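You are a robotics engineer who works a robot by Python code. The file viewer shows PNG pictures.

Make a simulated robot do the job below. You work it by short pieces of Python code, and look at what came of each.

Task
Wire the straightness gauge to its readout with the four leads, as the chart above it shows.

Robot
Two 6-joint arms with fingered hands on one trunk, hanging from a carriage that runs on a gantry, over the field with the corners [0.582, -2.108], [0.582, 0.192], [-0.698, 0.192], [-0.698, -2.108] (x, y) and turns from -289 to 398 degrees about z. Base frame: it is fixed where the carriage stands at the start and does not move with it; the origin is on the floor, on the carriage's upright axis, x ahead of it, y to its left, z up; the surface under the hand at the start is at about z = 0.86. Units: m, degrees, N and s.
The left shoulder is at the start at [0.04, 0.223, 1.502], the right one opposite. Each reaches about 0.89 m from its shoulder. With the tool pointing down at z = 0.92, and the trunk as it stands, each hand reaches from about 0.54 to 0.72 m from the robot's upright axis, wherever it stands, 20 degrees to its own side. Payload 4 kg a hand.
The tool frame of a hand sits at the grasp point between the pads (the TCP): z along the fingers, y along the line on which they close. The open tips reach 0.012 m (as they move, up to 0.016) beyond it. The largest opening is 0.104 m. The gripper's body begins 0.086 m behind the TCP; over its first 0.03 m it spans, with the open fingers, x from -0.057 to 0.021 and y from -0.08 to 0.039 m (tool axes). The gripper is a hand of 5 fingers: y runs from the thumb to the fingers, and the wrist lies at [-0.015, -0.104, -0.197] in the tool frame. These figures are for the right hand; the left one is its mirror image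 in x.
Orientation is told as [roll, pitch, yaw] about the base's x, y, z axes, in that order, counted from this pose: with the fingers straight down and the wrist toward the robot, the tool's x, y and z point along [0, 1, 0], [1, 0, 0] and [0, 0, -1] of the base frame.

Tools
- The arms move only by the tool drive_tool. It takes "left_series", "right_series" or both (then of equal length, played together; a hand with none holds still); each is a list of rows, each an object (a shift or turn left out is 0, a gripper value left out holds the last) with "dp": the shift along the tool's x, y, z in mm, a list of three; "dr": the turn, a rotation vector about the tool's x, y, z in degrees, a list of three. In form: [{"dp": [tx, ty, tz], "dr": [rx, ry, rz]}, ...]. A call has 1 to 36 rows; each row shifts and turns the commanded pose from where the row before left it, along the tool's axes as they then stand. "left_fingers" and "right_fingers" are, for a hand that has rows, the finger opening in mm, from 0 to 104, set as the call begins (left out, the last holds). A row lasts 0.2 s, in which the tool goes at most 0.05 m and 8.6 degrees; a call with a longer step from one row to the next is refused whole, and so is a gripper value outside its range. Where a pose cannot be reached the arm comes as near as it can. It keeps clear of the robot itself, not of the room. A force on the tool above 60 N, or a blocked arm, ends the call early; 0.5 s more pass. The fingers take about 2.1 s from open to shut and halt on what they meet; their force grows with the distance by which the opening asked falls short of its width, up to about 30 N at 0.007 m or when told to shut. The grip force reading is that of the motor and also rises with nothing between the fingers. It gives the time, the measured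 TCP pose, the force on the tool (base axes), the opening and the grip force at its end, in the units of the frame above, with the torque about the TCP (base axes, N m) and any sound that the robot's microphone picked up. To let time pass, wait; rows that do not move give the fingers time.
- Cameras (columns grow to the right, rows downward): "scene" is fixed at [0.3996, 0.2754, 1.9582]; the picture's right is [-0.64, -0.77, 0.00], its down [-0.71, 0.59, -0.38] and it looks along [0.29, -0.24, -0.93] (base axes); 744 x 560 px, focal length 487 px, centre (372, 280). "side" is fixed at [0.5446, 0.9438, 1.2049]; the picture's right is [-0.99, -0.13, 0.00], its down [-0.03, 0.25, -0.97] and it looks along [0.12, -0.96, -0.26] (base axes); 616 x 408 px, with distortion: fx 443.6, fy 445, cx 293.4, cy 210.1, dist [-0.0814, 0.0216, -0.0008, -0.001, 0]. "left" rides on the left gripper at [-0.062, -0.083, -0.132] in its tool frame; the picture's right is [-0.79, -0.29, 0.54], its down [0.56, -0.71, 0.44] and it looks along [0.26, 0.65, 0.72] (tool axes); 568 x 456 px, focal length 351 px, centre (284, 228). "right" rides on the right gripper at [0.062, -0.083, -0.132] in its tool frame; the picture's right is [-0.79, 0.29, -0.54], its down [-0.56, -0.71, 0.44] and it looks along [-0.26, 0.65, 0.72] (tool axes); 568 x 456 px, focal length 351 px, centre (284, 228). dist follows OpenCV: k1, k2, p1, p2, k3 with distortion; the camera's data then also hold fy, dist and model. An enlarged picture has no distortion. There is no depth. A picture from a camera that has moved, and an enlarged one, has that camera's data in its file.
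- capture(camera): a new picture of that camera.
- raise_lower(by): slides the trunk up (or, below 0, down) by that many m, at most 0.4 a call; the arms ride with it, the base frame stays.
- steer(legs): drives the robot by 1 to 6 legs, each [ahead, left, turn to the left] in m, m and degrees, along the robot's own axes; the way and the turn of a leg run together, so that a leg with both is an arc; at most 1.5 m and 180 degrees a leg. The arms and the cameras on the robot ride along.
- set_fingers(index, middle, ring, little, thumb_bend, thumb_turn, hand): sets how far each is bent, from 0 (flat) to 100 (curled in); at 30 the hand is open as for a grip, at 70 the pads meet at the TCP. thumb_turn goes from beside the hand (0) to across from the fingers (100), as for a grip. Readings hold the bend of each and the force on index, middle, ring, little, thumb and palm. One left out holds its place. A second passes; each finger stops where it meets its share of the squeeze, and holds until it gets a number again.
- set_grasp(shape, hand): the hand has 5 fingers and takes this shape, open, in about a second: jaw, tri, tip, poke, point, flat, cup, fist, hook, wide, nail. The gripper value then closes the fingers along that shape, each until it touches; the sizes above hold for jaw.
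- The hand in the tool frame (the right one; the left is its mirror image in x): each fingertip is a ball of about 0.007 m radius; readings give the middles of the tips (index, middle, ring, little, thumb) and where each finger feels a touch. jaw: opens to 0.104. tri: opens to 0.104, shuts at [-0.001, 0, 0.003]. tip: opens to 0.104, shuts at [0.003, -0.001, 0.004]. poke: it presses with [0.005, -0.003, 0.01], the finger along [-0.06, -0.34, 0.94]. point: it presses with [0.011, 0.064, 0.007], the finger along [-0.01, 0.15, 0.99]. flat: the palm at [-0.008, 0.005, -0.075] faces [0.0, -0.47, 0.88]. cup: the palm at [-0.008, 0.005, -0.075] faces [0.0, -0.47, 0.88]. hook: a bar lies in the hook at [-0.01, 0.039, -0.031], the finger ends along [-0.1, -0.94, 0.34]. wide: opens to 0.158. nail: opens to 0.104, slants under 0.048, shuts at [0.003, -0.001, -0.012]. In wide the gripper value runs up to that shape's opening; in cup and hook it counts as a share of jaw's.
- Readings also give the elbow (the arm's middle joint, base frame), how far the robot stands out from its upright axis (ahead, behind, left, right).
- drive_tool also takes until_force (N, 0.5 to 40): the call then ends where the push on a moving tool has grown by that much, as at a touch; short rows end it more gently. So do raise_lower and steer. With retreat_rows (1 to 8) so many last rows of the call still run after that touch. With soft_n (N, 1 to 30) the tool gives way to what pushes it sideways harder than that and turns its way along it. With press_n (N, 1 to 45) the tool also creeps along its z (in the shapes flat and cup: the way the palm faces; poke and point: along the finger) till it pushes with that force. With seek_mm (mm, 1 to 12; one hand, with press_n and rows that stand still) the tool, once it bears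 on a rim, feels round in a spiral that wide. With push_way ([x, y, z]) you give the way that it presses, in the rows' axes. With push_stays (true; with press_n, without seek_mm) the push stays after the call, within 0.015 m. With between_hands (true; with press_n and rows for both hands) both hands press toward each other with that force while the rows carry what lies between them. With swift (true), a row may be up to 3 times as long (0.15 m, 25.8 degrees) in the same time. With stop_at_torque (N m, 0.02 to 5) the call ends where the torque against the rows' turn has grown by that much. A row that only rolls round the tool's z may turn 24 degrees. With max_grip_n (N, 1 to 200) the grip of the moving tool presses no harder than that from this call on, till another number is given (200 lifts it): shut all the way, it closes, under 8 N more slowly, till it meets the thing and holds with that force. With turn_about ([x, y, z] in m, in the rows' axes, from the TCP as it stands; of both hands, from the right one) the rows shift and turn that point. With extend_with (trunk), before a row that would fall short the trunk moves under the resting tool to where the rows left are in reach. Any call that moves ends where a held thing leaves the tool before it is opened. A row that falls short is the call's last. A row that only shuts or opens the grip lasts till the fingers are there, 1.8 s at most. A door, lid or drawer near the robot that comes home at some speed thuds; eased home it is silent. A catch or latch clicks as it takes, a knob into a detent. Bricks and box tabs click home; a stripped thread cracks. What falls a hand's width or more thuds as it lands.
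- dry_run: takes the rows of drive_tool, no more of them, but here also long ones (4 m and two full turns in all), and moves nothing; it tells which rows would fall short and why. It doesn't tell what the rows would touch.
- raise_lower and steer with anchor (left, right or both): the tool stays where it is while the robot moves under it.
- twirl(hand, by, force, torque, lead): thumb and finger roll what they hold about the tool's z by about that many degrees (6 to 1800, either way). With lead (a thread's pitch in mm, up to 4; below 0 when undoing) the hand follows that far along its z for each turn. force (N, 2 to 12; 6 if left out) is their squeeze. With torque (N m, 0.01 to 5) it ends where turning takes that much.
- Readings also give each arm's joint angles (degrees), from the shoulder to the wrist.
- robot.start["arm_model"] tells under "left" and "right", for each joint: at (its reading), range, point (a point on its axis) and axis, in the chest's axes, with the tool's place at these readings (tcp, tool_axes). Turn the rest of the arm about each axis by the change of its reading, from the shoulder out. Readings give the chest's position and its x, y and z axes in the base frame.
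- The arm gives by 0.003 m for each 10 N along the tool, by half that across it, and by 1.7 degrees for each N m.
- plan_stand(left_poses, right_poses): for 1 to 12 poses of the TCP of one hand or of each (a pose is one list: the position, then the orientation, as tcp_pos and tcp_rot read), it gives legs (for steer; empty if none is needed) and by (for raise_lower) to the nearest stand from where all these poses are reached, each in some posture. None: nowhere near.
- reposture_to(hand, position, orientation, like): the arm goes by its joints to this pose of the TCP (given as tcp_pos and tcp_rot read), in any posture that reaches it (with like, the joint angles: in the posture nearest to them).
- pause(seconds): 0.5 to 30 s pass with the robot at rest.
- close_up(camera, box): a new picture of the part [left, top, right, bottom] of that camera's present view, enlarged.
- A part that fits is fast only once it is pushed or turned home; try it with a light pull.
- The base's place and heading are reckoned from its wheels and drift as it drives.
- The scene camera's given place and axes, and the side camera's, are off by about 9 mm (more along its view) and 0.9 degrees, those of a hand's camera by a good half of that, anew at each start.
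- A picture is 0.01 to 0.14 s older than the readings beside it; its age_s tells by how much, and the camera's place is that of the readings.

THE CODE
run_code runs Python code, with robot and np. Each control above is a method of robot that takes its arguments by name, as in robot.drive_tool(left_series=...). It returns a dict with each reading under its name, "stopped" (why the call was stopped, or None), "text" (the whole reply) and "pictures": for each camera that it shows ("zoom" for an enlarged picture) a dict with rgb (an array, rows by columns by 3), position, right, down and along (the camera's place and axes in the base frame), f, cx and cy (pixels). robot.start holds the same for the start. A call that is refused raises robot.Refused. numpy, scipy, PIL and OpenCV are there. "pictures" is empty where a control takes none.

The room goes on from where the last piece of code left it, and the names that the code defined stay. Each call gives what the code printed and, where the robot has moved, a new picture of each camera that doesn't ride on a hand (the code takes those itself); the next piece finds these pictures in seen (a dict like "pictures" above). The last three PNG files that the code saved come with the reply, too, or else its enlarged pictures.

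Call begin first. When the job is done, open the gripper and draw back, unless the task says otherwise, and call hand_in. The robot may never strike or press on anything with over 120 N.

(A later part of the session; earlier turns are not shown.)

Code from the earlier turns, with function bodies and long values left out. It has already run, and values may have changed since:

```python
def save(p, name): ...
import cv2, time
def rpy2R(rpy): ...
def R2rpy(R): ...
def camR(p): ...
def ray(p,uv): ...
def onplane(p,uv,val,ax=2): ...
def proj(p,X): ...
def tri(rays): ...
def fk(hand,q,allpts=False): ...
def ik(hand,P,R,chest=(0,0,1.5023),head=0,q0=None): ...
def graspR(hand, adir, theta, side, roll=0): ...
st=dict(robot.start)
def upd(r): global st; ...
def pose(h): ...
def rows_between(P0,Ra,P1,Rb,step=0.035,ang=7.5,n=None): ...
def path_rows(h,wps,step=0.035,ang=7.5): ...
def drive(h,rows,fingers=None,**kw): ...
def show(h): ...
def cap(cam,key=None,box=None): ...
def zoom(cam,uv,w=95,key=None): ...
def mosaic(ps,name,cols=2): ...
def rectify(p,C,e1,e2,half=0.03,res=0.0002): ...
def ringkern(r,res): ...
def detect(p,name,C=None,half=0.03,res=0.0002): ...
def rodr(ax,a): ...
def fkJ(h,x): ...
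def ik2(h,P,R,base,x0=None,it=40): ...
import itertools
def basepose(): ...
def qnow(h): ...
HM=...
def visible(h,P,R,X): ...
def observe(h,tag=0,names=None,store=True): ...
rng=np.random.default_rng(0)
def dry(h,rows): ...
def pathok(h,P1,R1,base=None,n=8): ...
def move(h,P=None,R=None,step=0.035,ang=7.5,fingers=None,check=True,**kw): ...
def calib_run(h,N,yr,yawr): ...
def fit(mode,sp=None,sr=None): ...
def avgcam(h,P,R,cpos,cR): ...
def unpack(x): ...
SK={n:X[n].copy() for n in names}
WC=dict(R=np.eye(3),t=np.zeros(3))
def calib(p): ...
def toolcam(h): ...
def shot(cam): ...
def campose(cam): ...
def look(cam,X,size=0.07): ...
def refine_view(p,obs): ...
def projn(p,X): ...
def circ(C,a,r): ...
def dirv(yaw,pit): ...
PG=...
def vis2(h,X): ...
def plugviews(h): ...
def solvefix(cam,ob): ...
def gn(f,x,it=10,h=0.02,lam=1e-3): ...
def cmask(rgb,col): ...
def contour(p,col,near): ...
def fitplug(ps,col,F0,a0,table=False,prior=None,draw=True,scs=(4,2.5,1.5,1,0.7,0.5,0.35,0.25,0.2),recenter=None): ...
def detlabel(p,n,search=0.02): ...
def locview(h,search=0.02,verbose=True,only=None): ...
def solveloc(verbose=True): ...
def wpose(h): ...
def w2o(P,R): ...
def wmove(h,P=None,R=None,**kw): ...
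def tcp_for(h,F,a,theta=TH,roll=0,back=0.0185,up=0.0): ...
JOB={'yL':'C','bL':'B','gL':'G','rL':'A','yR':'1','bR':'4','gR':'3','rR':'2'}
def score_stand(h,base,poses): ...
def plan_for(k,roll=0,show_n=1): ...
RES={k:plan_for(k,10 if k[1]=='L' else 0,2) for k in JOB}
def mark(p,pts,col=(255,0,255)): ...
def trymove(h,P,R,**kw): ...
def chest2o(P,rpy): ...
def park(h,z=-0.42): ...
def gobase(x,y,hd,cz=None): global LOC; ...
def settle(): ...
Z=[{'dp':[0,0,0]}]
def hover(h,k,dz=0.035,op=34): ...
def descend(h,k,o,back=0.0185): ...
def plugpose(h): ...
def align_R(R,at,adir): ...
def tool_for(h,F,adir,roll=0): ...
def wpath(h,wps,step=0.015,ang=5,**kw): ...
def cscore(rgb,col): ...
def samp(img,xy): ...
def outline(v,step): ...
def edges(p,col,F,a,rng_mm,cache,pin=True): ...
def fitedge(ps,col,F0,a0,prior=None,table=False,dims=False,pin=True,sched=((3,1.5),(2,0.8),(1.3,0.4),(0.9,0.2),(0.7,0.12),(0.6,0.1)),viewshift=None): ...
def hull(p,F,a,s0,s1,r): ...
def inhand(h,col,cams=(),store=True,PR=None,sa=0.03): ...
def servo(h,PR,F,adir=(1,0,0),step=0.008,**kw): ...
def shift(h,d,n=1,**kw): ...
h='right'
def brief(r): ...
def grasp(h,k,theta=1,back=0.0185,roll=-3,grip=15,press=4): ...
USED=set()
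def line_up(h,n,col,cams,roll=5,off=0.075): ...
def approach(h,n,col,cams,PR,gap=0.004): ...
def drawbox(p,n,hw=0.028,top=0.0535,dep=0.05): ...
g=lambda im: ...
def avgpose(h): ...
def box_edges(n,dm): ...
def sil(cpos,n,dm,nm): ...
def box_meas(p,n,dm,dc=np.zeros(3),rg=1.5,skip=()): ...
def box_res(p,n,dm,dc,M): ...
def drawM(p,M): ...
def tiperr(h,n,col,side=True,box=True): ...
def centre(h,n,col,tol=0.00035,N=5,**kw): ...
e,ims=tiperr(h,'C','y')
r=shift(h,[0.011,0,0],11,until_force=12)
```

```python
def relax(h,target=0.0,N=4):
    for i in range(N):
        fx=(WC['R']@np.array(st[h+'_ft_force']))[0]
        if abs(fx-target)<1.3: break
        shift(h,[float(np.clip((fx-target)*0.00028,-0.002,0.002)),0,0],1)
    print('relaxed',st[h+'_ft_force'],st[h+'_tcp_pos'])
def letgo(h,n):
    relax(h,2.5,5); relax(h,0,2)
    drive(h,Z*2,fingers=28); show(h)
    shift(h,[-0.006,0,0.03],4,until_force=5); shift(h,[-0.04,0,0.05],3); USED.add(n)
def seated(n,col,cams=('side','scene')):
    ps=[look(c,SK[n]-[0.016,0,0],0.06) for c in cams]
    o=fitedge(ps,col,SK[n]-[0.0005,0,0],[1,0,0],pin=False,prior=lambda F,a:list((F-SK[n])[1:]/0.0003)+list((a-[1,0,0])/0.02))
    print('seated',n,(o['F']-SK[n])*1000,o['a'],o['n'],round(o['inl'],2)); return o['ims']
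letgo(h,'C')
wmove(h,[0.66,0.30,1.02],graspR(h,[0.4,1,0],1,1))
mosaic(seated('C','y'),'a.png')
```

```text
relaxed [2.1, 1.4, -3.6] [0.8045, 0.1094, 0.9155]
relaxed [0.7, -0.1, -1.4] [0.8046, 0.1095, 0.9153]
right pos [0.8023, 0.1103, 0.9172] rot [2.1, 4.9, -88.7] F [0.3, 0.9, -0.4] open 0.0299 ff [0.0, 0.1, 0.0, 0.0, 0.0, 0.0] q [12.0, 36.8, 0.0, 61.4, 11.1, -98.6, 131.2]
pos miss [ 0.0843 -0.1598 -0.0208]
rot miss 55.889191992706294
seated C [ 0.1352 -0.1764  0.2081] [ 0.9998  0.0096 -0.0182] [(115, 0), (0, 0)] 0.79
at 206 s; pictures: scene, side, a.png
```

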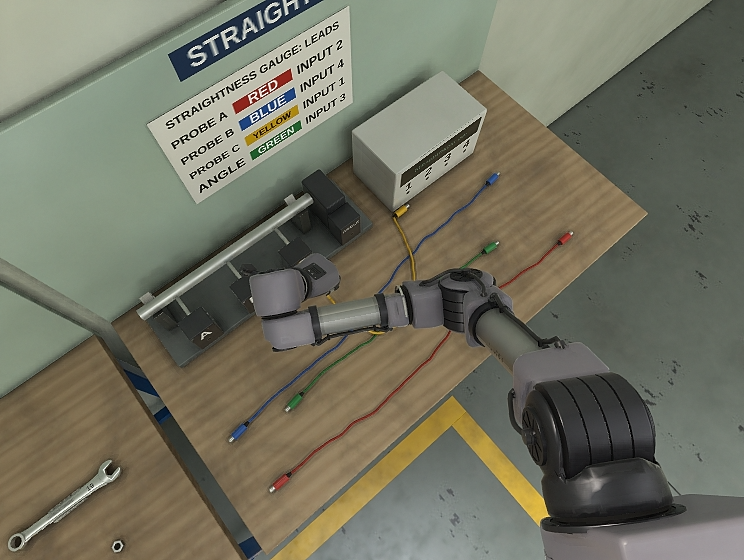

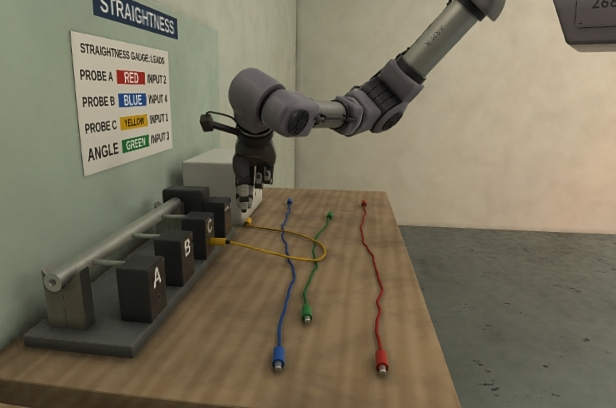

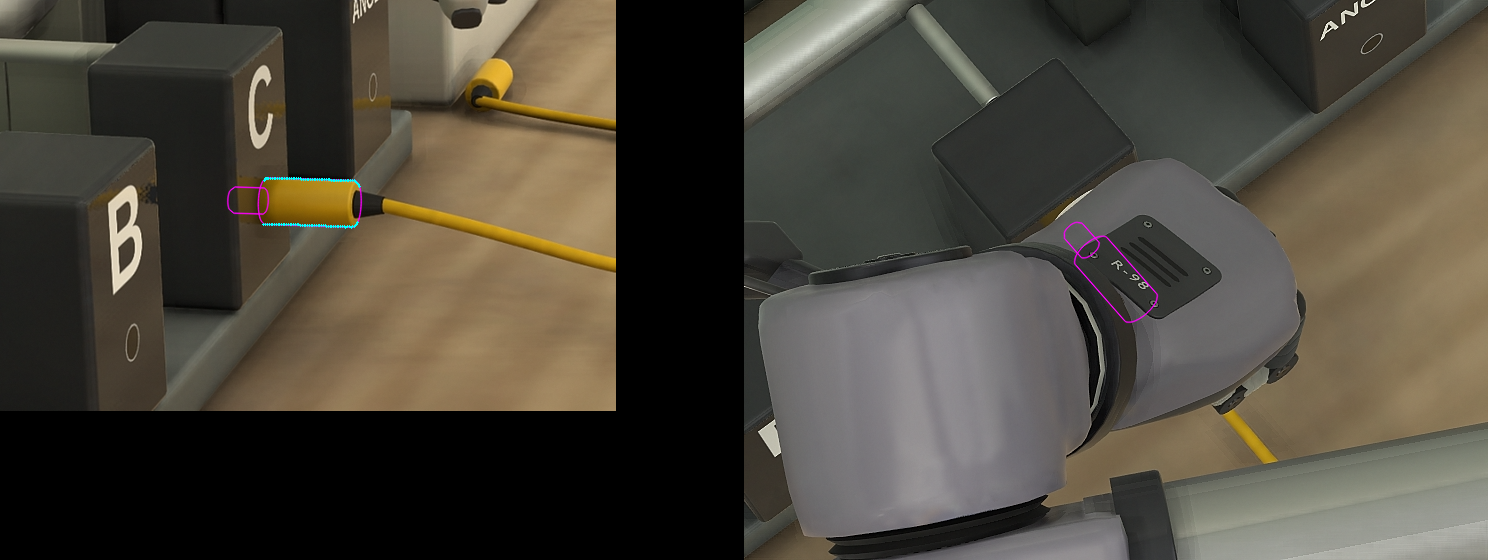

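```python
r=settle(); brief(r); show(h)
_drive=drive
def drive(h,rows,fingers=None,**kw):
    r=_drive(h,rows,fingers,**kw)
    for l in r['text'].split('\n'):
        if 'short' in l or 'heard' in l or 'reach' in l: print('!!',l)
    return r
def plan_for(k,roll=5,show_n=3,bases=None):
    h='right' if k[1]=='L' else 'left'; F,a=PG[k]; s=1 if h=='right' else -1
    pk=tcp_for(h,F,a,1,-1*s); ins=tcp_for(h,SK[JOB[k]],[1,0,0],1,roll*s); am=a+[1,0,0]
    pre=(ins[0]-[0.08,0,0],ins[1])
    poses=[(pk[0]+[0,0,0.08],pk[1]),pk,((pk[0]+pre[0])/2+[0,0,0.04],graspR(h,am,1,1)),pre,ins,(ins[0]+[-0.04,0,0.07],ins[1])]
    res=[]
    ys=(0.18,0.11,0.04) if h=='right' else (-0.3,-0.4,-0.5,-0.6,-0.7)
    for b in bases or itertools.product((0.0,0.05,0.1,0.15,0.2,0.25),ys,(1.45,1.5,1.55),(30,45,60,70,80) if h=='right' else (0,-15,-30,-45,-60)):
        mm,xs=score_stand(h,b,poses); res.append((round(float(mm),1),b,[x.round(0).tolist() for x in (xs[min(1,len(xs)-1)],xs[min(4,len(xs)-1)])]))
    res.sort(key=lambda a:-a[0])
    for r in res[:show_n]: print(k,roll,r)
    return res
for k in('bL','gL','rL'): RES[k]=plan_for(k,8)
```

```text
clock: 206.1
right pos [0.744, 0.1402, 0.9989] rot [2.9, 4.3, -77.5] F [1.1, -0.1, -0.8] open 0.0299 ff [0.1, 0.0, 0.1, 0.0, 0.1, 0.0] q [-2.1, 42.1, 0.0, 96.5, 17.4, -115.2, 134.8]
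bL 8 (13.8, (0.1, 0.18, 1.55, 70), [[2.0, 6.0, 57.0, -39.0, -47.0, 87.0], [21.0, 30.0, 30.0, 10.0, -78.0, 138.0]])
bL 8 (9.7, (0.05, 0.11, 1.45, 80), [[0.0, 19.0, 76.0, -19.0, -66.0, 81.0], [12.0, 45.0, 47.0, 28.0, -94.0, 142.0]])
bL 8 (9.7, (0.15, 0.18, 1.55, 70), [[-1.0, 1.0, 62.0, -44.0, -50.0, 89.0], [6.0, 29.0, 55.0, 14.0, -89.0, 146.0]])
gL 8 (24.5, (0.05, 0.18, 1.5, 60), [[-10.0, 9.0, 81.0, -28.0, -50.0, 69.0], [3.0, 46.0, 41.0, 27.0, -74.0, 123.0]])
gL 8 (21.0, (0.05, 0.11, 1.5, 60), [[0.0, 4.0, 71.0, -33.0, -51.0, 69.0], [11.0, 41.0, 41.0, 19.0, -79.0, 126.0]])
gL 8 (20.3, (0.1, 0.18, 1.55, 60), [[-11.0, 4.0, 71.0, -40.0, -42.0, 79.0], [-4.0, 41.0, 46.0, 25.0, -71.0, 130.0]])
rL 8 (5.6, (0.1, 0.18, 1.5, 80), [[-15.0, -5.0, 85.0, -45.0, -68.0, 96.0], [23.0, 35.0, 34.0, 16.0, -89.0, 144.0]])
rL 8 (0.2, (0.1, 0.18, 1.45, 80), [[-17.0, -6.0, 97.0, -44.0, -75.0, 89.0], [14.0, 39.0, 55.0, 23.0, -101.0, 149.0]])
rL 8 (-0.0, (0.05, 0.11, 1.45, 70), [[3.0, -10.0, 92.0, -45.0, -81.0, 71.0], [3.0, -10.0, 92.0, -45.0, -81.0, 71.0]])
at 206 s; pictures: scene, side
```

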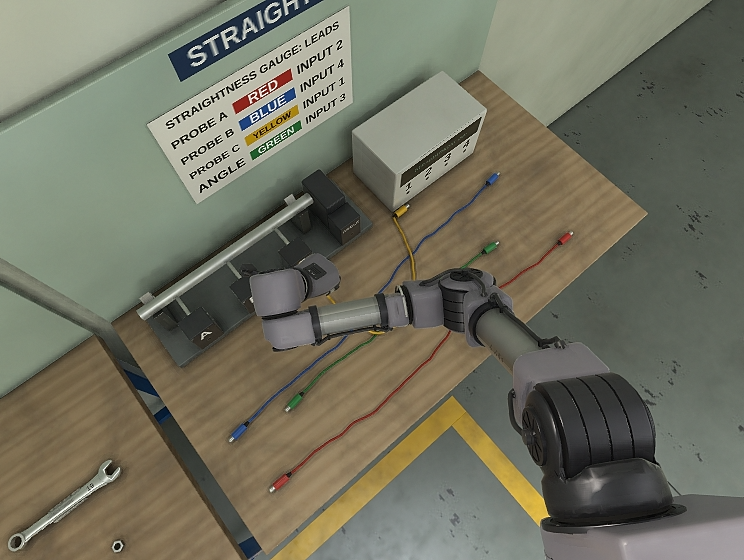

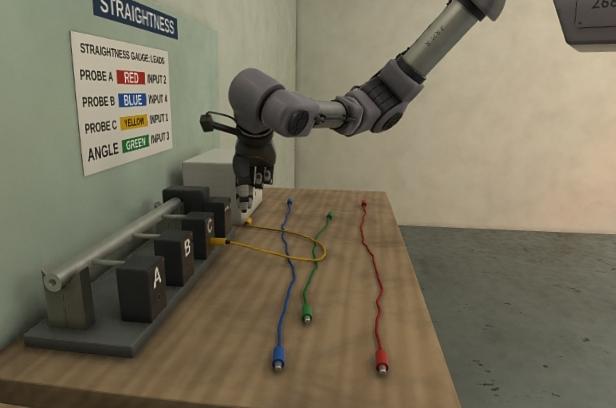

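```python
upd(robot.raise_lower(by=0.11))
wmove(h,[0.68,0.2,1.06],graspR(h,[1,0.6,0],1,1,10))
park('right',-0.45); show('right')
gobase(0.07,-0.45,58); gobase(0.12,-0.45,-25,1.52)
show('left');show('right')
p=look('scene',[0.75,-0.12,0.87],0.3); save(p,'a.png')
```

```text
pos miss [0.0011 0.0021 0.0035]
right pos [0.5628, 0.4349, 1.102] rot [0.0, -10.4, 57.9] F [0.0, 0.0, 0.0] open 0.0299 ff [0.0, 0.0, 0.0, 0.1, 0.0, 0.1] q [-4.8, 1.9, 0.0, 113.9, 1.2, -61.7, 1.0]
clock: 216.3
base [0.0698, -0.4549, 57.7] [0.0681, -0.4511, 1.5481]
clock: 220.6
base [0.1222, -0.4457, -26.4] [0.1179, -0.4469, 1.5212]
left pos [0.6711, -0.407, 1.1041] rot [-0.3, -9.9, -26.6] F [0.7, 0.9, 0.0] open 0.0204 ff [0.0, 0.1, 0.0, 0.1, 0.0, 0.0] q [-3.7, 2.9, 0.0, 118.6, 2.6, -67.9, 1.3]
right pos [0.4266, -0.9095, 1.0726] rot [0.2, -10.3, -26.5] F [0.5, -0.1, 0.1] open 0.0299 ff [0.0, 0.0, 0.0, 0.1, 0.0, 0.1] q [-4.8, 1.9, 0.0, 113.9, 1.2, -61.6, 1.2]
at 222 s; pictures: scene, side, a.png
```

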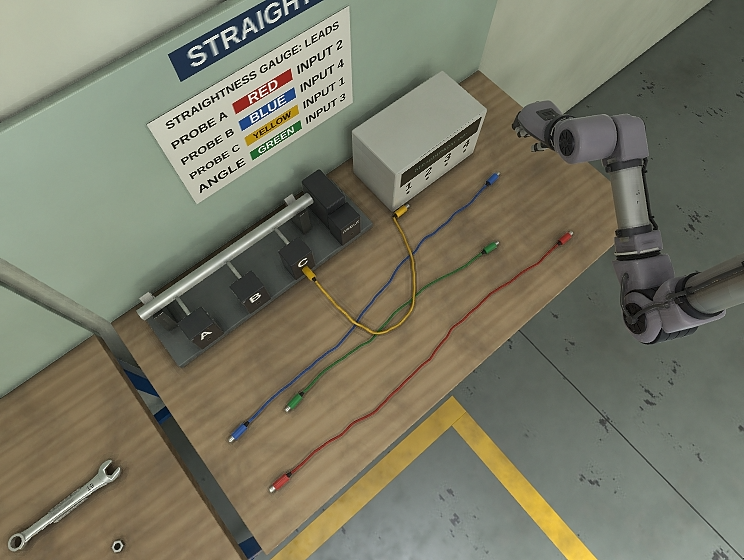

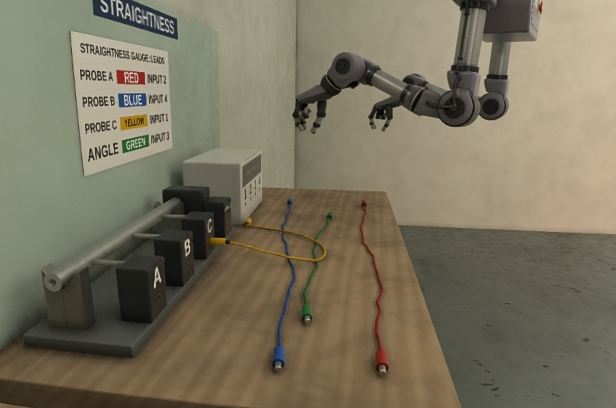

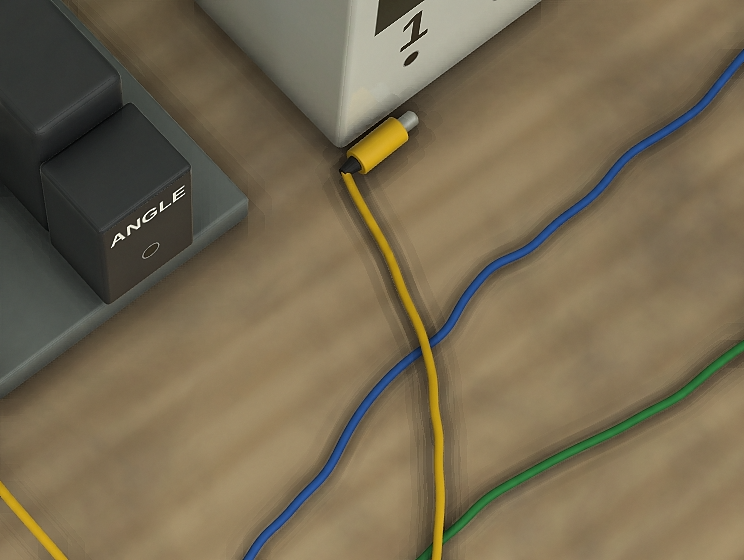

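```python
h='left'
for P,R in [([0.68,-0.33,1.03],graspR(h,[0.5,-0.8,0],1,1)),([0.66,-0.20,1.02],graspR(h,[0.9,-0.4,0],1,1)),([0.70,-0.08,1.0],graspR(h,[0.7,-0.7,0],1,1))]:
    if trymove(h,P,R):
        settle()
        if locview(h,search=0.03): solveloc()
def cable_px(p,col):
    from scipy import ndimage as ni
    m=cmask(p['rgb'],col); dt=cv2.distanceTransform(m,cv2.DIST_L2,5)
    ridge=(dt>=1.5)&(dt>=ni.maximum_filter(dt,3)-0.35)
    return np.argwhere(ridge)[:,::-1]+0.5
def cable3d(pa,pb,col,zs=np.arange(0.858,0.93,0.0005)):
    A=cable_px(pa,col); mb=cv2.distanceTransform(cmask(pb['rgb'],col),cv2.DIST_L2,5); out=[]
    for uv in A[::max(1,len(A)//60)]:
        o,d=ray(pa,uv); X=o+d*((zs-o[2])/d[2])[:,None]; v=samp(mb,projn(pb,X)[None])[0]
        if v.max()>1.2: out.append(X[v.argmax()])
    return np.array(out)
pa=look('scene',[0.75,-0.12,0.87],0.16); pb=look('side',[0.75,-0.12,0.87],0.14); pc=look(h,[0.76,-0.12,0.87],0.16)
C3=cable3d(pa,pb,'y'); print(C3[np.argsort(C3[:,0])][::4])
mosaic([pa,pb,pc,cap(h)],'a.png')
```

```text
loc left {'2l': [0.3, -1.0], '2': [0.6, -1.3], '3l': [0.2, -1.2], '3': [0.4, -1.5], '4l': [0.1, -1.4], '4': [0.2, -1.7]}
base err mm [ 0.862  -1.6838] deg 0.13972462873353333 res 0.53 last view [ 0.   -0.01  0.42]
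loc left {'Bl': [3.4, -0.9], 'B': [4.8, -1.5], 'Cl': [1.6, -0.5], 'Gl': [0.2, -0.2], 'G': [1.2, -0.8], '1l': [-0.1, 0.1], '1': [0.0, -0.3]}
base err mm [ 0.5422 -0.3683] deg 0.0500301983089496 res 0.83 last view [-0.12  0.21 -0.1 ]
loc left {'Gl': [-1.4, 0.5], 'G': [-0.8, 0.4]}
base err mm [ 0.402  -0.2712] deg 0.0584348648564659 res 0.91 last view [-0.28  0.35  0.26]
[[ 0.6342 -0.0655  0.869 ]
 [ 0.6392 -0.0699  0.8695]
 [ 0.6433 -0.073   0.8695]
 [ 0.6464 -0.0759  0.8695]
 [ 0.6507 -0.0798  0.869 ]
 [ 0.6538 -0.0825  0.8695]
 [ 0.6572 -0.0856  0.869 ]
 [ 0.661  -0.0878  0.87  ]
 [ 0.6659 -0.0917  0.8695]
 [ 0.6712 -0.0949  0.8695]
 [ 0.676  -0.0981  0.8695]
 [ 0.6794 -0.1012  0.869 ]
 [ 0.6827 -0.1041  0.869 ]
 [ 0.6878 -0.1076  0.869 ]
 [ 0.6944 -0.1119  0.8685]
 [ 0.7022 -0.1162  0.868 ]
 [ 0.7115 -0.1212  0.868 ]
 [ 0.8144 -0.1776  0.8695]]
at 228 s; pictures: scene, side, a.png
```

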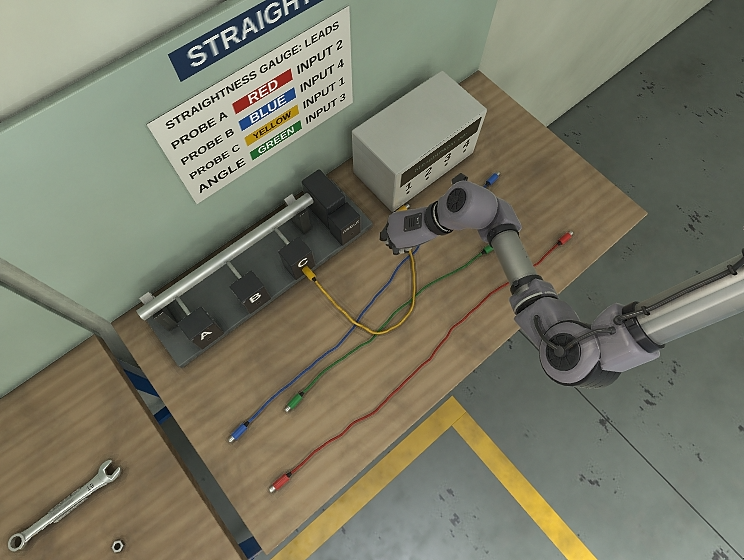

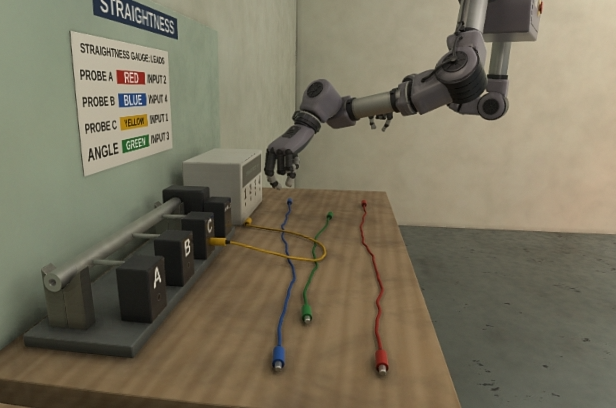

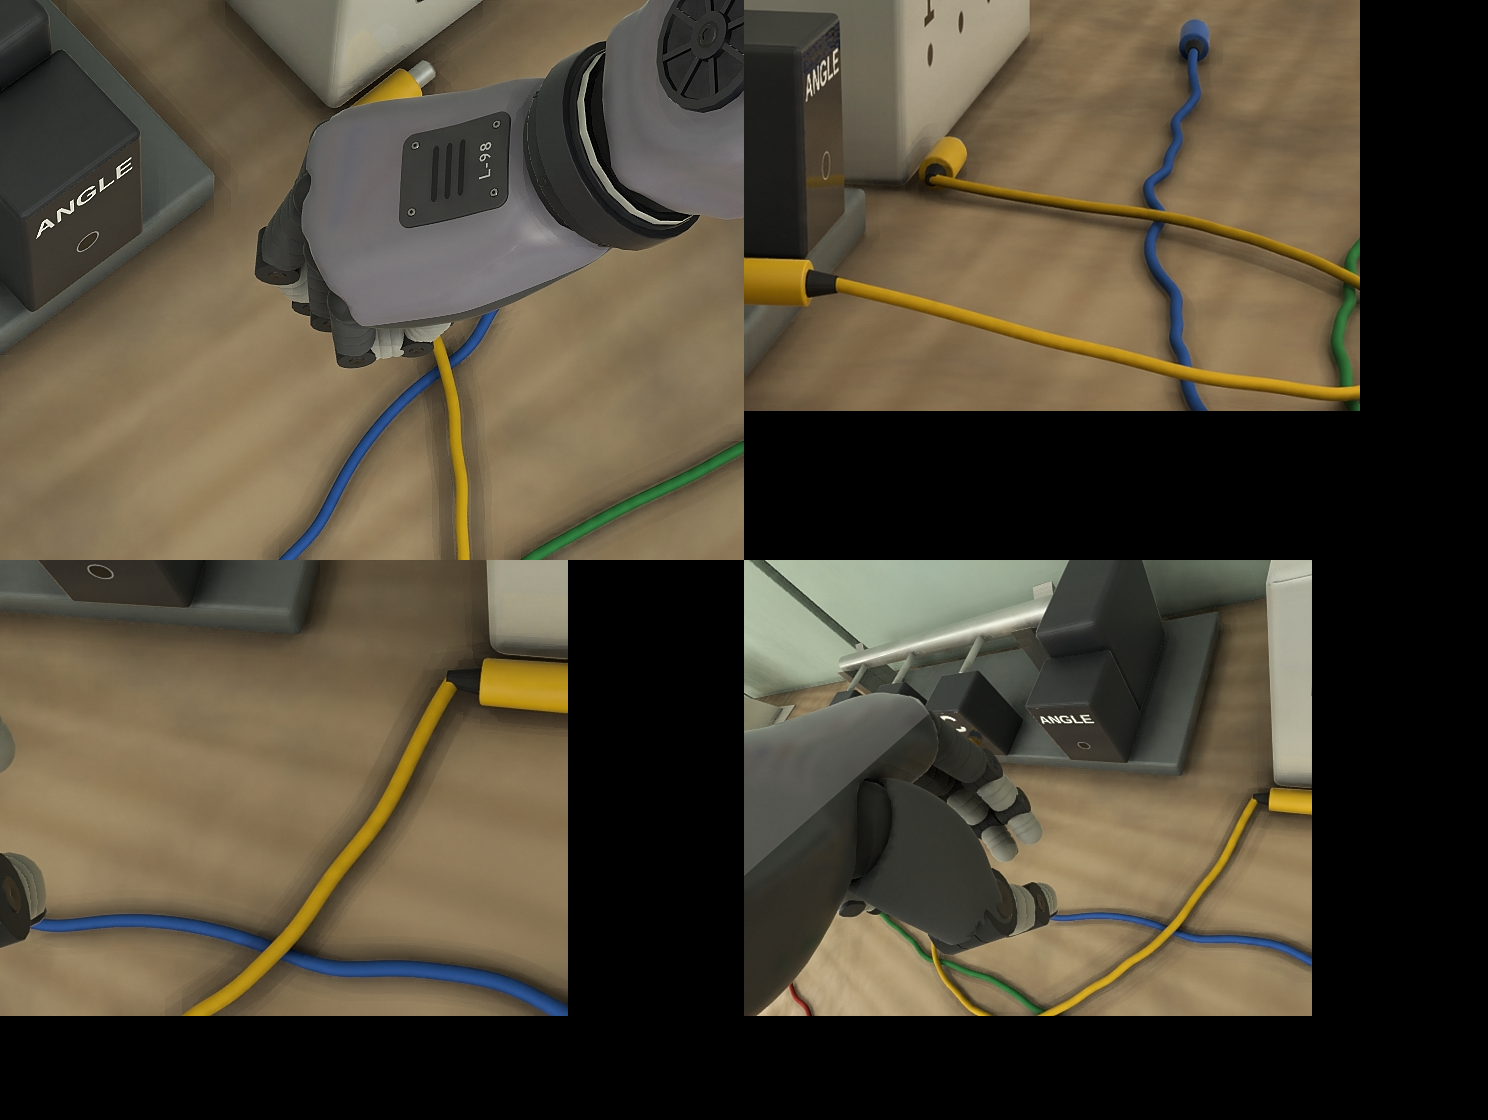

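```python
C3=cable3d(pc,pb,'y'); C3=C3[np.argsort(C3[:,0])]; seg=C3[(C3[:,0]>0.745)&(C3[:,0]<0.792)]; print(seg[::2])
pf=np.polyfit(seg[:,0],seg[:,1],1); cdir=np.array([1,pf[0],0]); cdir/=np.linalg.norm(cdir); cp=np.array([0.770,np.polyval(pf,0.770),0.868]); print(cp,cdir,np.median(seg[:,2]))
P,R=tcp_for(h,cp,cdir,1,1,back=0)
print('cam',P+R@toolcam(h)[0],'knuckle',P+R@[-0.024,0.055,-0.05])
wmove(h,P+[0,0,0.06],R,fingers=22); wmove(h,P+[0,0,0.012],R,step=0.012,until_force=3)
r=shift(h,P+[0,0,-0.002]-wpose(h)[0],12,until_force=2); show(h)
mosaic([look(h,cp,0.1),look('side',cp,0.1)],'a.png')
```

```text
[[ 0.7469 -0.135   0.866 ]
 [ 0.7514 -0.1368  0.8655]
 [ 0.7557 -0.1385  0.8655]
 [ 0.7606 -0.1401  0.866 ]
 [ 0.7649 -0.1415  0.866 ]
 [ 0.7682 -0.1421  0.866 ]
 [ 0.7716 -0.1427  0.866 ]
 [ 0.7755 -0.1439  0.866 ]
 [ 0.7803 -0.1449  0.8665]
 [ 0.7848 -0.1461  0.867 ]
 [ 0.7891 -0.1469  0.867 ]]
[ 0.77   -0.1422  0.868 ] [ 0.9664 -0.2572  0.    ] 0.8659999999999991
cam [ 0.8071 -0.2429  1.0067] knuckle [ 0.8062 -0.0959  0.9229]
STOPPED: stopped in row 11 (left hand): the force on the tool changed by as much as was asked; the commanded pose now lies on the row's line, as far along as the tool got
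left pos [0.7701, -0.143, 0.8731] rot [-1.0, -1.3, 75.0] F [-0.6, 0.0, 0.6] open 0.0221 ff [0.0, 0.1, 0.0, 0.1, 0.8, 0.1] q [32.9, 15.8, 0.0, 12.8, -32.3, -52.3, 114.1]
at 235 s; pictures: scene, side, a.png
```

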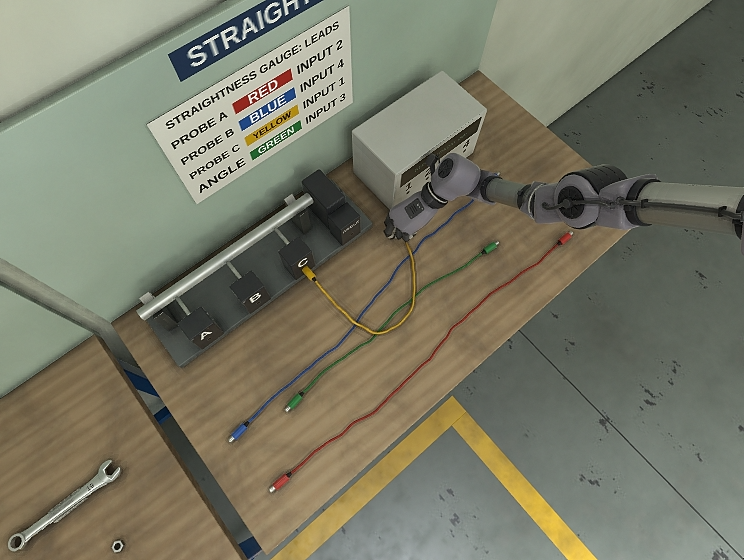

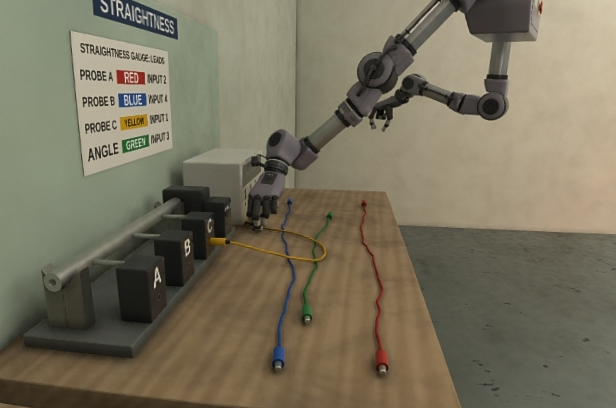

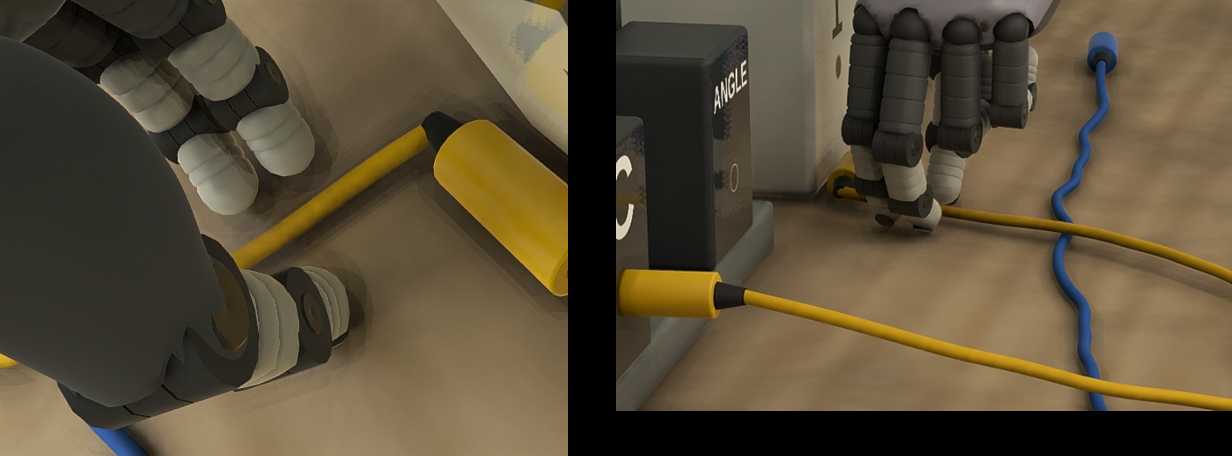

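```python
drive(h,Z*2,fingers=0,max_grip_n=6); show(h); print(st[h+'_fingertips'])
shift(h,[-0.003,0,0.002],1)
r=shift(h,[-0.035,-0.003,0.001],7,until_force=4); show(h); a1=look('side',[0.77,-0.16,0.87],0.1); b1=look(h,[0.77,-0.16,0.87],0.12)
r=shift(h,[-0.04,-0.015,0.0],8,until_force=4); show(h)
mosaic([a1,b1,look('side',[0.75,-0.17,0.87],0.1),look(h,[0.74,-0.17,0.87],0.14)],'a.png')
```

```text
left pos [0.7719, -0.1427, 0.8737] rot [-1.0, -1.4, 75.0] F [-0.4, 0.3, 3.1] open 0.0 ff [0.1, 0.9, 0.0, 0.0, 1.4, 0.1] q [32.8, 15.8, 0.0, 13.0, -32.3, -52.5, 114.0]
[[-0.0062, 0.0031, 0.0047], [0.0096, 0.0016, 0.0051], [0.0264, -0.0068, -0.057], [0.0419, -0.0101, -0.0632], [0.0006, -0.0098, 0.0049]]
left pos [0.7321, -0.1462, 0.8763] rot [-1.0, -1.3, 75.1] F [0.2, -1.1, -0.6] open 0.0 ff [0.0, 0.1, 0.1, 0.0, 0.0, 0.1] q [17.2, 15.3, 0.0, 41.2, -26.1, -65.1, 109.0]
left pos [0.6934, -0.1604, 0.876] rot [-1.0, -1.4, 75.0] F [1.4, -0.6, 2.6] open 0.0 ff [0.0, 0.0, 0.0, 0.0, 0.1, 0.0] q [8.8, 13.4, 0.0, 54.3, -26.4, -70.7, 109.4]
at 242 s; pictures: scene, side, a.png
```

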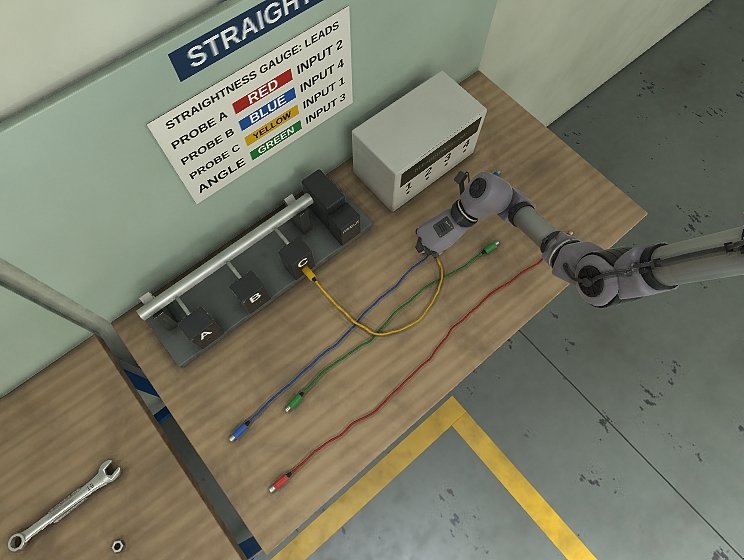

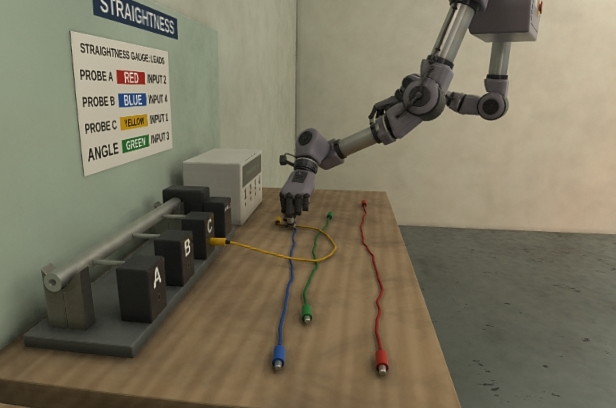

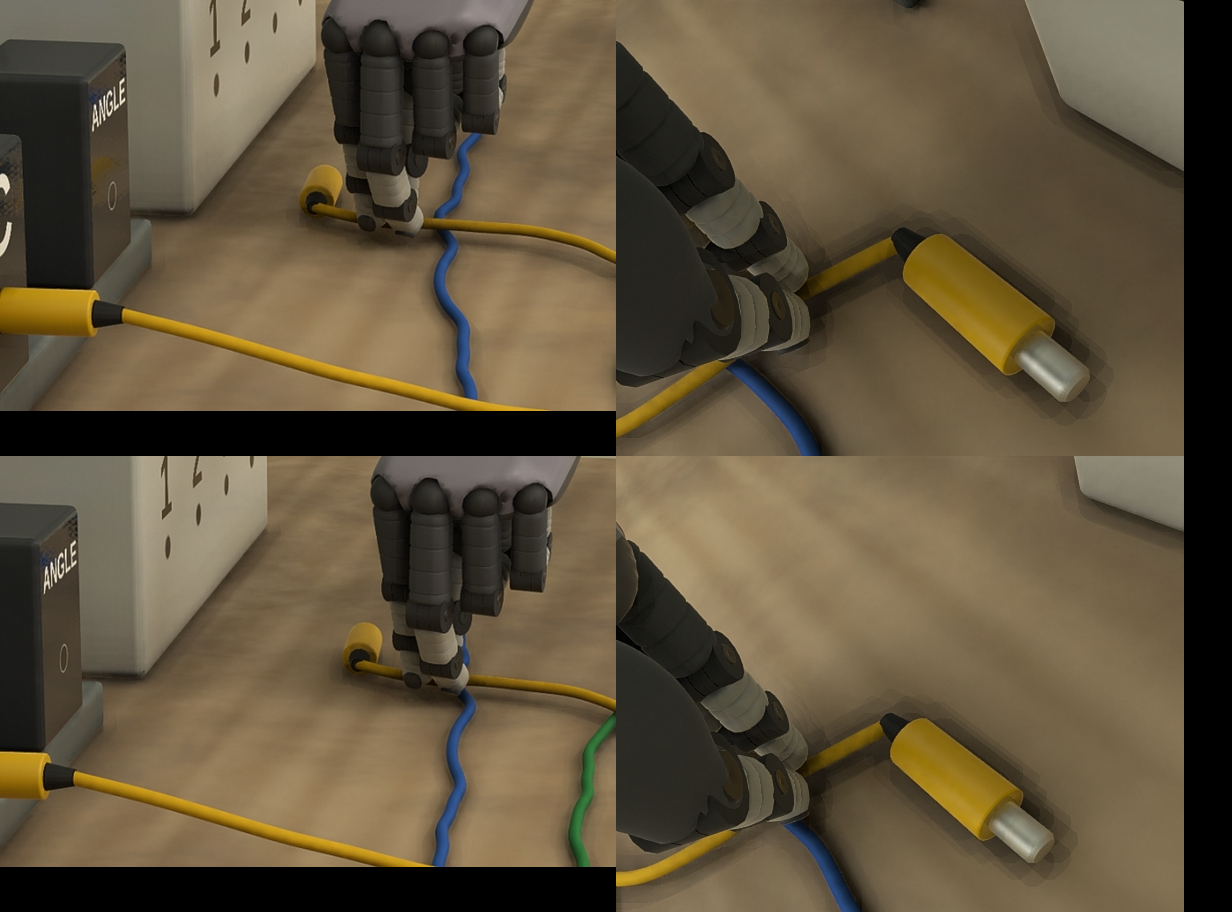

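```python
shift(h,[0.004,0,0.0015],1)
drive(h,Z*2,fingers=14); shift(h,[0,0,0.04],4); drive(h,Z,fingers=30); settle()
def findplug(h,k,guess,a0,size=0.14):
    p=look(h,guess,size); o=fitplug([p],k[0],np.array(guess)+np.array(a0)*0.016,a0,table=True)
    p2=look(h,o['F']-o['a']*0.012,0.075); o=fitedge([p2],k[0],o['F'],o['a'],table=True)
    print('found',k,o['F'],o['a'],round(o['inl'],2),o['n']); PG[k]=(o['F'],o['a']); return [p,o['ims'][0]]
mosaic(findplug(h,'yR',[0.74,-0.2,0.868],[0,-1,0],0.18),'a.png')
```

```text
found yR [ 0.7354 -0.2204  0.868 ] [ 0.0969 -0.9953 -0.    ] 0.9 [(128, 35)]
at 247 s; pictures: scene, side, a.png
```

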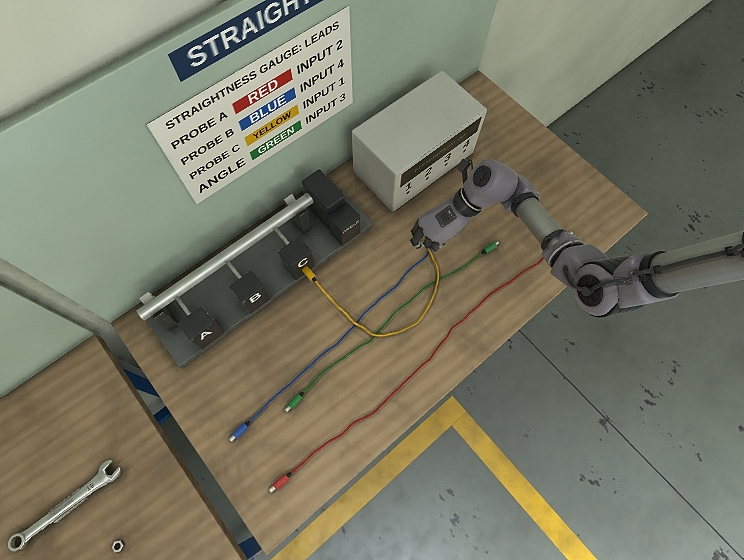

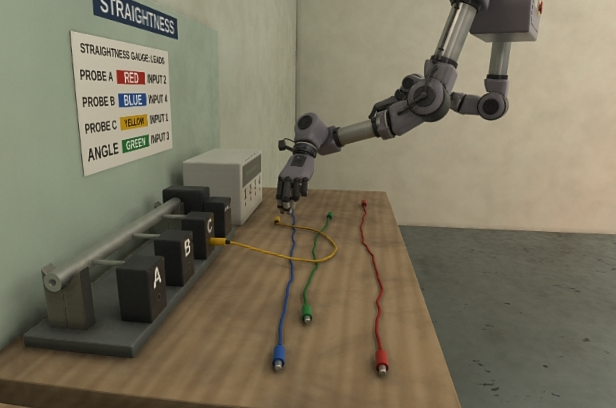

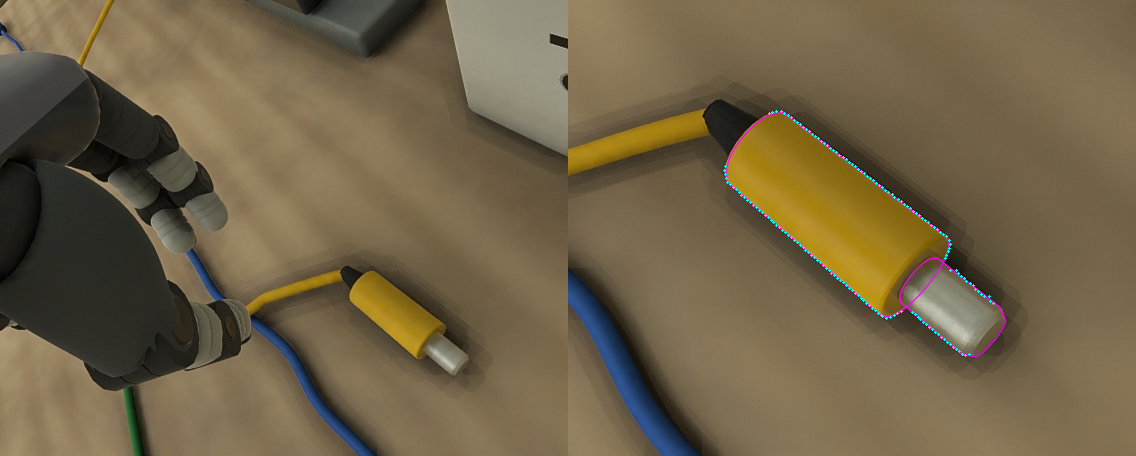

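```python
p=look(h,[0.72,-0.2,0.865],0.16); B=np.array([onplane(p,uv,0.8625) for uv in cable_px(p,'b')]); print(B[np.argsort(B[:,1])][::25])
def poses_for(k,theta=5,roll=10):
    h='right' if k[1]=='L' else 'left'; F,a=PG[k]; s=1 if h=='right' else -1
    pk=tcp_for(h,F,a,theta,-2*s); ins=tcp_for(h,SK[JOB[k]],[1,0,0],theta,roll*s); am=a+[1,0,0]
    pre=(ins[0]-[0.08,0,0],ins[1])
    return [(pk[0]+[0,0,0.06],pk[1]),pk,((pk[0]+pre[0])/2+[0,0,0.03],graspR(h,am,theta,1)),pre,ins,(ins[0]+[-0.04,0,0.06],ins[1])]
def plan_for(k,theta=5,roll=10,show_n=4,bases=None):
    h='right' if k[1]=='L' else 'left'; poses=poses_for(k,theta,roll); res=[]
    ys=(0.18,0.11,0.04) if h=='right' else (-0.25,-0.32,-0.4,-0.47,-0.55,-0.62,-0.7)
    for b in bases or itertools.product((0.0,0.05,0.1,0.15,0.2,0.25),ys,(1.46,1.5,1.54),(30,45,60,70,80) if h=='right' else (0,-10,-20,-30,-45)):
        mm,xs=score_stand(h,b,poses); res.append((round(float(mm),1),b,[x.round(0).tolist() for x in (xs[min(1,len(xs)-1)],xs[min(4,len(xs)-1)])]))
    res.sort(key=lambda a:-a[0])
    for r in res[:show_n]: print(k,roll,r)
    return res
res=plan_for('yR'); plan_for('yR',bases=[basepose()])
def viewer(base,n,N=400):
    X=SK[n]+[-0.01,0,0.01]; t,Rt=toolcam('right'); out=[]; Rz=rodr((0,0,1),np.radians(base[3]))
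    for i in range(N):
        q=np.array([rng.uniform(-30,45),rng.uniform(-4,20),rng.uniform(30,120),rng.uniform(-90,90),rng.uniform(-95,-15),rng.uniform(-150,60)])
        for tr in range(1):
            p,r,_,pp=fkJ('right',q); P=Rz@p+base[:3]; R=Rz@r; c=P+R@t
            d=(X-c)/np.linalg.norm(X-c); cur=R@Rt@np.array([-0.3,-0.1,1])/1.049
            R=align_R(R,R.T@cur,d); P=c-R@t
        if not(0.96<c[2]<1.12) or P[2]<0.94 or P[0]>0.68: continue
        x,mg,pp=ik2('right',P,R,base,q,it=15)
        if min(mg,x[1]+10)<7 or pp[:,2].min()<1.0: continue
        D=np.linalg.norm(X-c); out.append((d[0]/D,P,R,c,x))
    out.sort(key=lambda a:-a[0]); return out
for r in [x for x in res if x[0]>13][:14]:
    v=viewer(np.array(r[1]),'1',600); print(r[0],r[1],[(round(a[0],2),a[3].round(2),a[4].round(0)) for a in v[:1]])
```

```text
[[ 0.6896 -0.2308  0.8625]
 [ 0.6883 -0.2212  0.8625]
 [ 0.6872 -0.215   0.8625]
 [ 0.6865 -0.2057  0.8625]
 [ 0.6874 -0.1991  0.8625]
 [ 0.6891 -0.1857  0.8625]
 [ 0.6865 -0.1708  0.8625]
 [ 0.676  -0.135   0.8625]
 [ 0.6773 -0.1141  0.8625]]
yR 10 (27.8, (0.25, -0.7, 1.46, 0), [[4.0, 30.0, 71.0, 41.0, -39.0, -8.0], [30.0, 15.0, 47.0, -15.0, -71.0, 89.0]])
yR 10 (24.5, (0.25, -0.62, 1.5, 0), [[3.0, 19.0, 71.0, 27.0, -36.0, -4.0], [29.0, 6.0, 44.0, -23.0, -69.0, 97.0]])
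yR 10 (24.2, (0.2, -0.55, 1.5, -10), [[-0.0, 19.0, 73.0, 16.0, -34.0, 14.0], [28.0, 9.0, 44.0, -21.0, -72.0, 104.0]])
yR 10 (23.4, (0.25, -0.62, 1.46, 0), [[1.0, 21.0, 80.0, 25.0, -43.0, 2.0], [27.0, 7.0, 55.0, -21.0, -77.0, 93.0]])
yR 10 (5.6, (0.1179, -0.4469, 1.5211, -26.4), [[-0.0, 21.0, 63.0, 2.0, -28.0, 39.0], [38.0, 15.0, 21.0, -17.0, -64.0, 117.0]])
27.8 (0.25, -0.7, 1.46, 0) [(np.float64(0.56), array([ 0.4 , -0.96,  0.97]), array([ -31.,   27.,  107.,  123.,  -52., -122.]))]
24.5 (0.25, -0.62, 1.5, 0) [(np.float64(0.78), array([ 0.4 , -0.8 ,  0.96]), array([ -29.,   12.,  100.,  112.,  -53., -126.]))]
24.2 (0.2, -0.55, 1.5, -10) [(np.float64(0.9), array([ 0.41, -0.74,  0.97]), array([ -19.,    1.,  103.,   90.,  -62., -135.]))]
23.4 (0.25, -0.62, 1.46, 0) [(np.float64(0.81), array([ 0.42, -0.77,  1.03]), array([-31.,   5., 116.,  86., -51., -71.]))]
22.8 (0.15, -0.47, 1.5, -20) [(np.float64(0.91), array([ 0.33, -0.73,  1.07]), array([-14.,   8., 100.,  86., -64., -45.]))]
22.8 (0.2, -0.7, 1.46, -10) [(np.float64(0.6), array([ 0.38, -0.91,  1.11]), array([-27.,   7., 119.,  79., -66.,  -8.]))]
22.4 (0.2, -0.62, 1.46, -10) [(np.float64(0.64), array([ 0.36, -0.9 ,  1.07]), array([-25.,  26., 111., 103., -56., -44.]))]
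22.4 (0.25, -0.55, 1.5, -10) [(np.float64(0.88), array([ 0.42, -0.73,  1.07]), array([-26.,   0., 105.,  79., -61., -26.]))]
21.2 (0.2, -0.62, 1.5, -10) [(np.float64(0.67), array([ 0.29, -0.91,  1.04]), array([ -36.,   34.,  114.,  122.,  -48., -115.]))]
19.5 (0.15, -0.62, 1.46, -20) [(np.float64(0.7), array([ 0.37, -0.86,  0.97]), array([ -11.,    1.,  102.,   88.,  -74., -124.]))]
19.5 (0.25, -0.62, 1.5, -10) [(np.float64(0.59), array([ 0.37, -0.95,  0.97]), array([ -31.,   32.,  104.,  127.,  -61., -165.]))]
19.2 (0.15, -0.55, 1.5, -20) [(np.float64(0.83), array([ 0.24, -0.81,  1.  ]), array([ -28.,   15.,  109.,  104.,  -59., -120.]))]
19.2 (0.2, -0.55, 1.46, -10) [(np.float64(0.73), array([ 0.3 , -0.87,  1.  ]), array([ -37.,   42.,  115.,  134.,  -44., -143.]))]
19.0 (0.15, -0.55, 1.46, -20) [(np.float64(0.78), array([ 0.33, -0.82,  1.02]), array([ -17.,    7.,  118.,   86.,  -69., -112.]))]
at 247 s; pictures: 701_zoom.png
```

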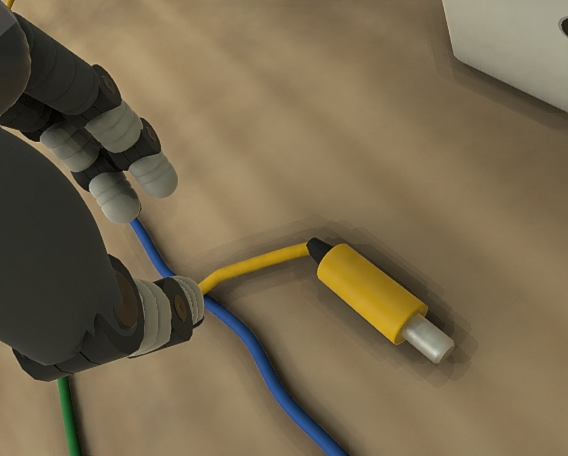

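```python
wmove(h,[0.66,-0.22,1.03],graspR(h,[0.4,-0.9,0],1,1))
gobase(0.20,-0.52,-12,1.50)
def place_viewer(n,cands=None):
    best=[]; b=basepose(); t,Rt=toolcam('right'); X=SK[n]+[-0.01,0,0.01]; Rz=rodr((0,0,1),np.radians(b[3]))
    for i in range(500):
        P=np.array(b[:3])*[1,1,0]+Rz@[rng.uniform(0.35,0.6),rng.uniform(-0.25,0.0),rng.uniform(0.95,1.03)]
        R=rpy2R([rng.uniform(-25,25),rng.uniform(-45,-15),rng.uniform(0,65)]); c=P+R@t; q=(R@Rt).T@(X-c)
        u=284+351*q[0]/q[2]; v=228+351*q[1]/q[2]
        if q[2]<0 or not(70<u<500 and 60<v<400) or cv2.pointPolygonTest(HM,(float(568-u),float(v)),True)>-55 or c[2]>1.10 or P[0]>0.68: continue
        mg,x,pp=pathok('right',P,R,n=3)
        if mg<7 or pp[:,2].min()<1.0: continue
        D=np.linalg.norm(X-c); best.append(((X-c)[0]/D/D,P,R,c))
    best.sort(key=lambda a:-a[0])
    for bb in best[:6]:
        if dry('right',path_rows('right',[(bb[1],bb[2])]))[0]:
            move('right',bb[1],bb[2]); settle(); print('viewer cam',bb[3],'tcp',bb[1],R2rpy(bb[2])); show('right'); return
    print('no viewer pose',len(best))
place_viewer('1')
if locview('right',search=0.025): solveloc()
for P,R in [([0.68,-0.33,1.02],graspR(h,[0.5,-0.8,0],1,1)),([0.68,-0.22,1.0],graspR(h,[0.2,-1,0],1,1))]:
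    if trymove(h,P,R):
        settle()
        if locview(h,search=0.02): solveloc()
save(cap('right'),'a.png')
```

```text
clock: 251.4
base [0.194, -0.5195, -11.7] [0.1959, -0.5204, 1.5023]
viewer cam [ 0.4034 -0.7021  1.0773] tcp [ 0.5352 -0.6192  1.0227] [  2.3934 -39.2217  52.389 ]
right pos [0.5355, -0.6211, 1.0217] rot [2.1, -39.1, 52.5] F [-0.7, -0.5, 0.9] open 0.0299 ff [0.0, 0.0, 0.1, 0.0, 0.0, 0.0] q [-17.2, -4.1, 0.0, 113.4, 68.9, -69.9, -76.4]
loc right {'Al': [7.6, -0.0], 'A': [8.4, -0.2], 'Cl': [4.7, -0.0], 'Gl': [3.5, 0.2], 'G': [4.3, 0.1], '1l': [2.7, 0.2], '1': [3.1, 0.2], '2l': [2.4, 0.2], '2': [2.7, 0.2]}
base err mm [-1.5093 -0.7249] deg -0.20981644880966754 res 0.96 last view [-0.01 -0.   -0.03]
loc left {'2l': [-1.8, -0.4], '2': [-1.6, -0.6], '3l': [-1.9, -0.7], '3': [-1.7, -1.0], '4l': [-2.1, -1.1], '4': [-2.0, -1.4]}
base err mm [-0.5906 -0.1306] deg -0.11224086884234681 res 0.87 last view [ 0.09  0.43 -0.01]
loc left {'1l': [-1.3, -0.0], '1': [-1.3, -0.1], '2l': [-1.2, -0.2], '2': [-1.3, -0.3], '3l': [-1.3, -0.4], '3': [-1.4, -0.5]}
base err mm [-0.3456  0.017 ] deg -0.0745044293719374 res 0.78 last view [0.1  0.6  0.04]
at 259 s; pictures: scene, side, a.png
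```

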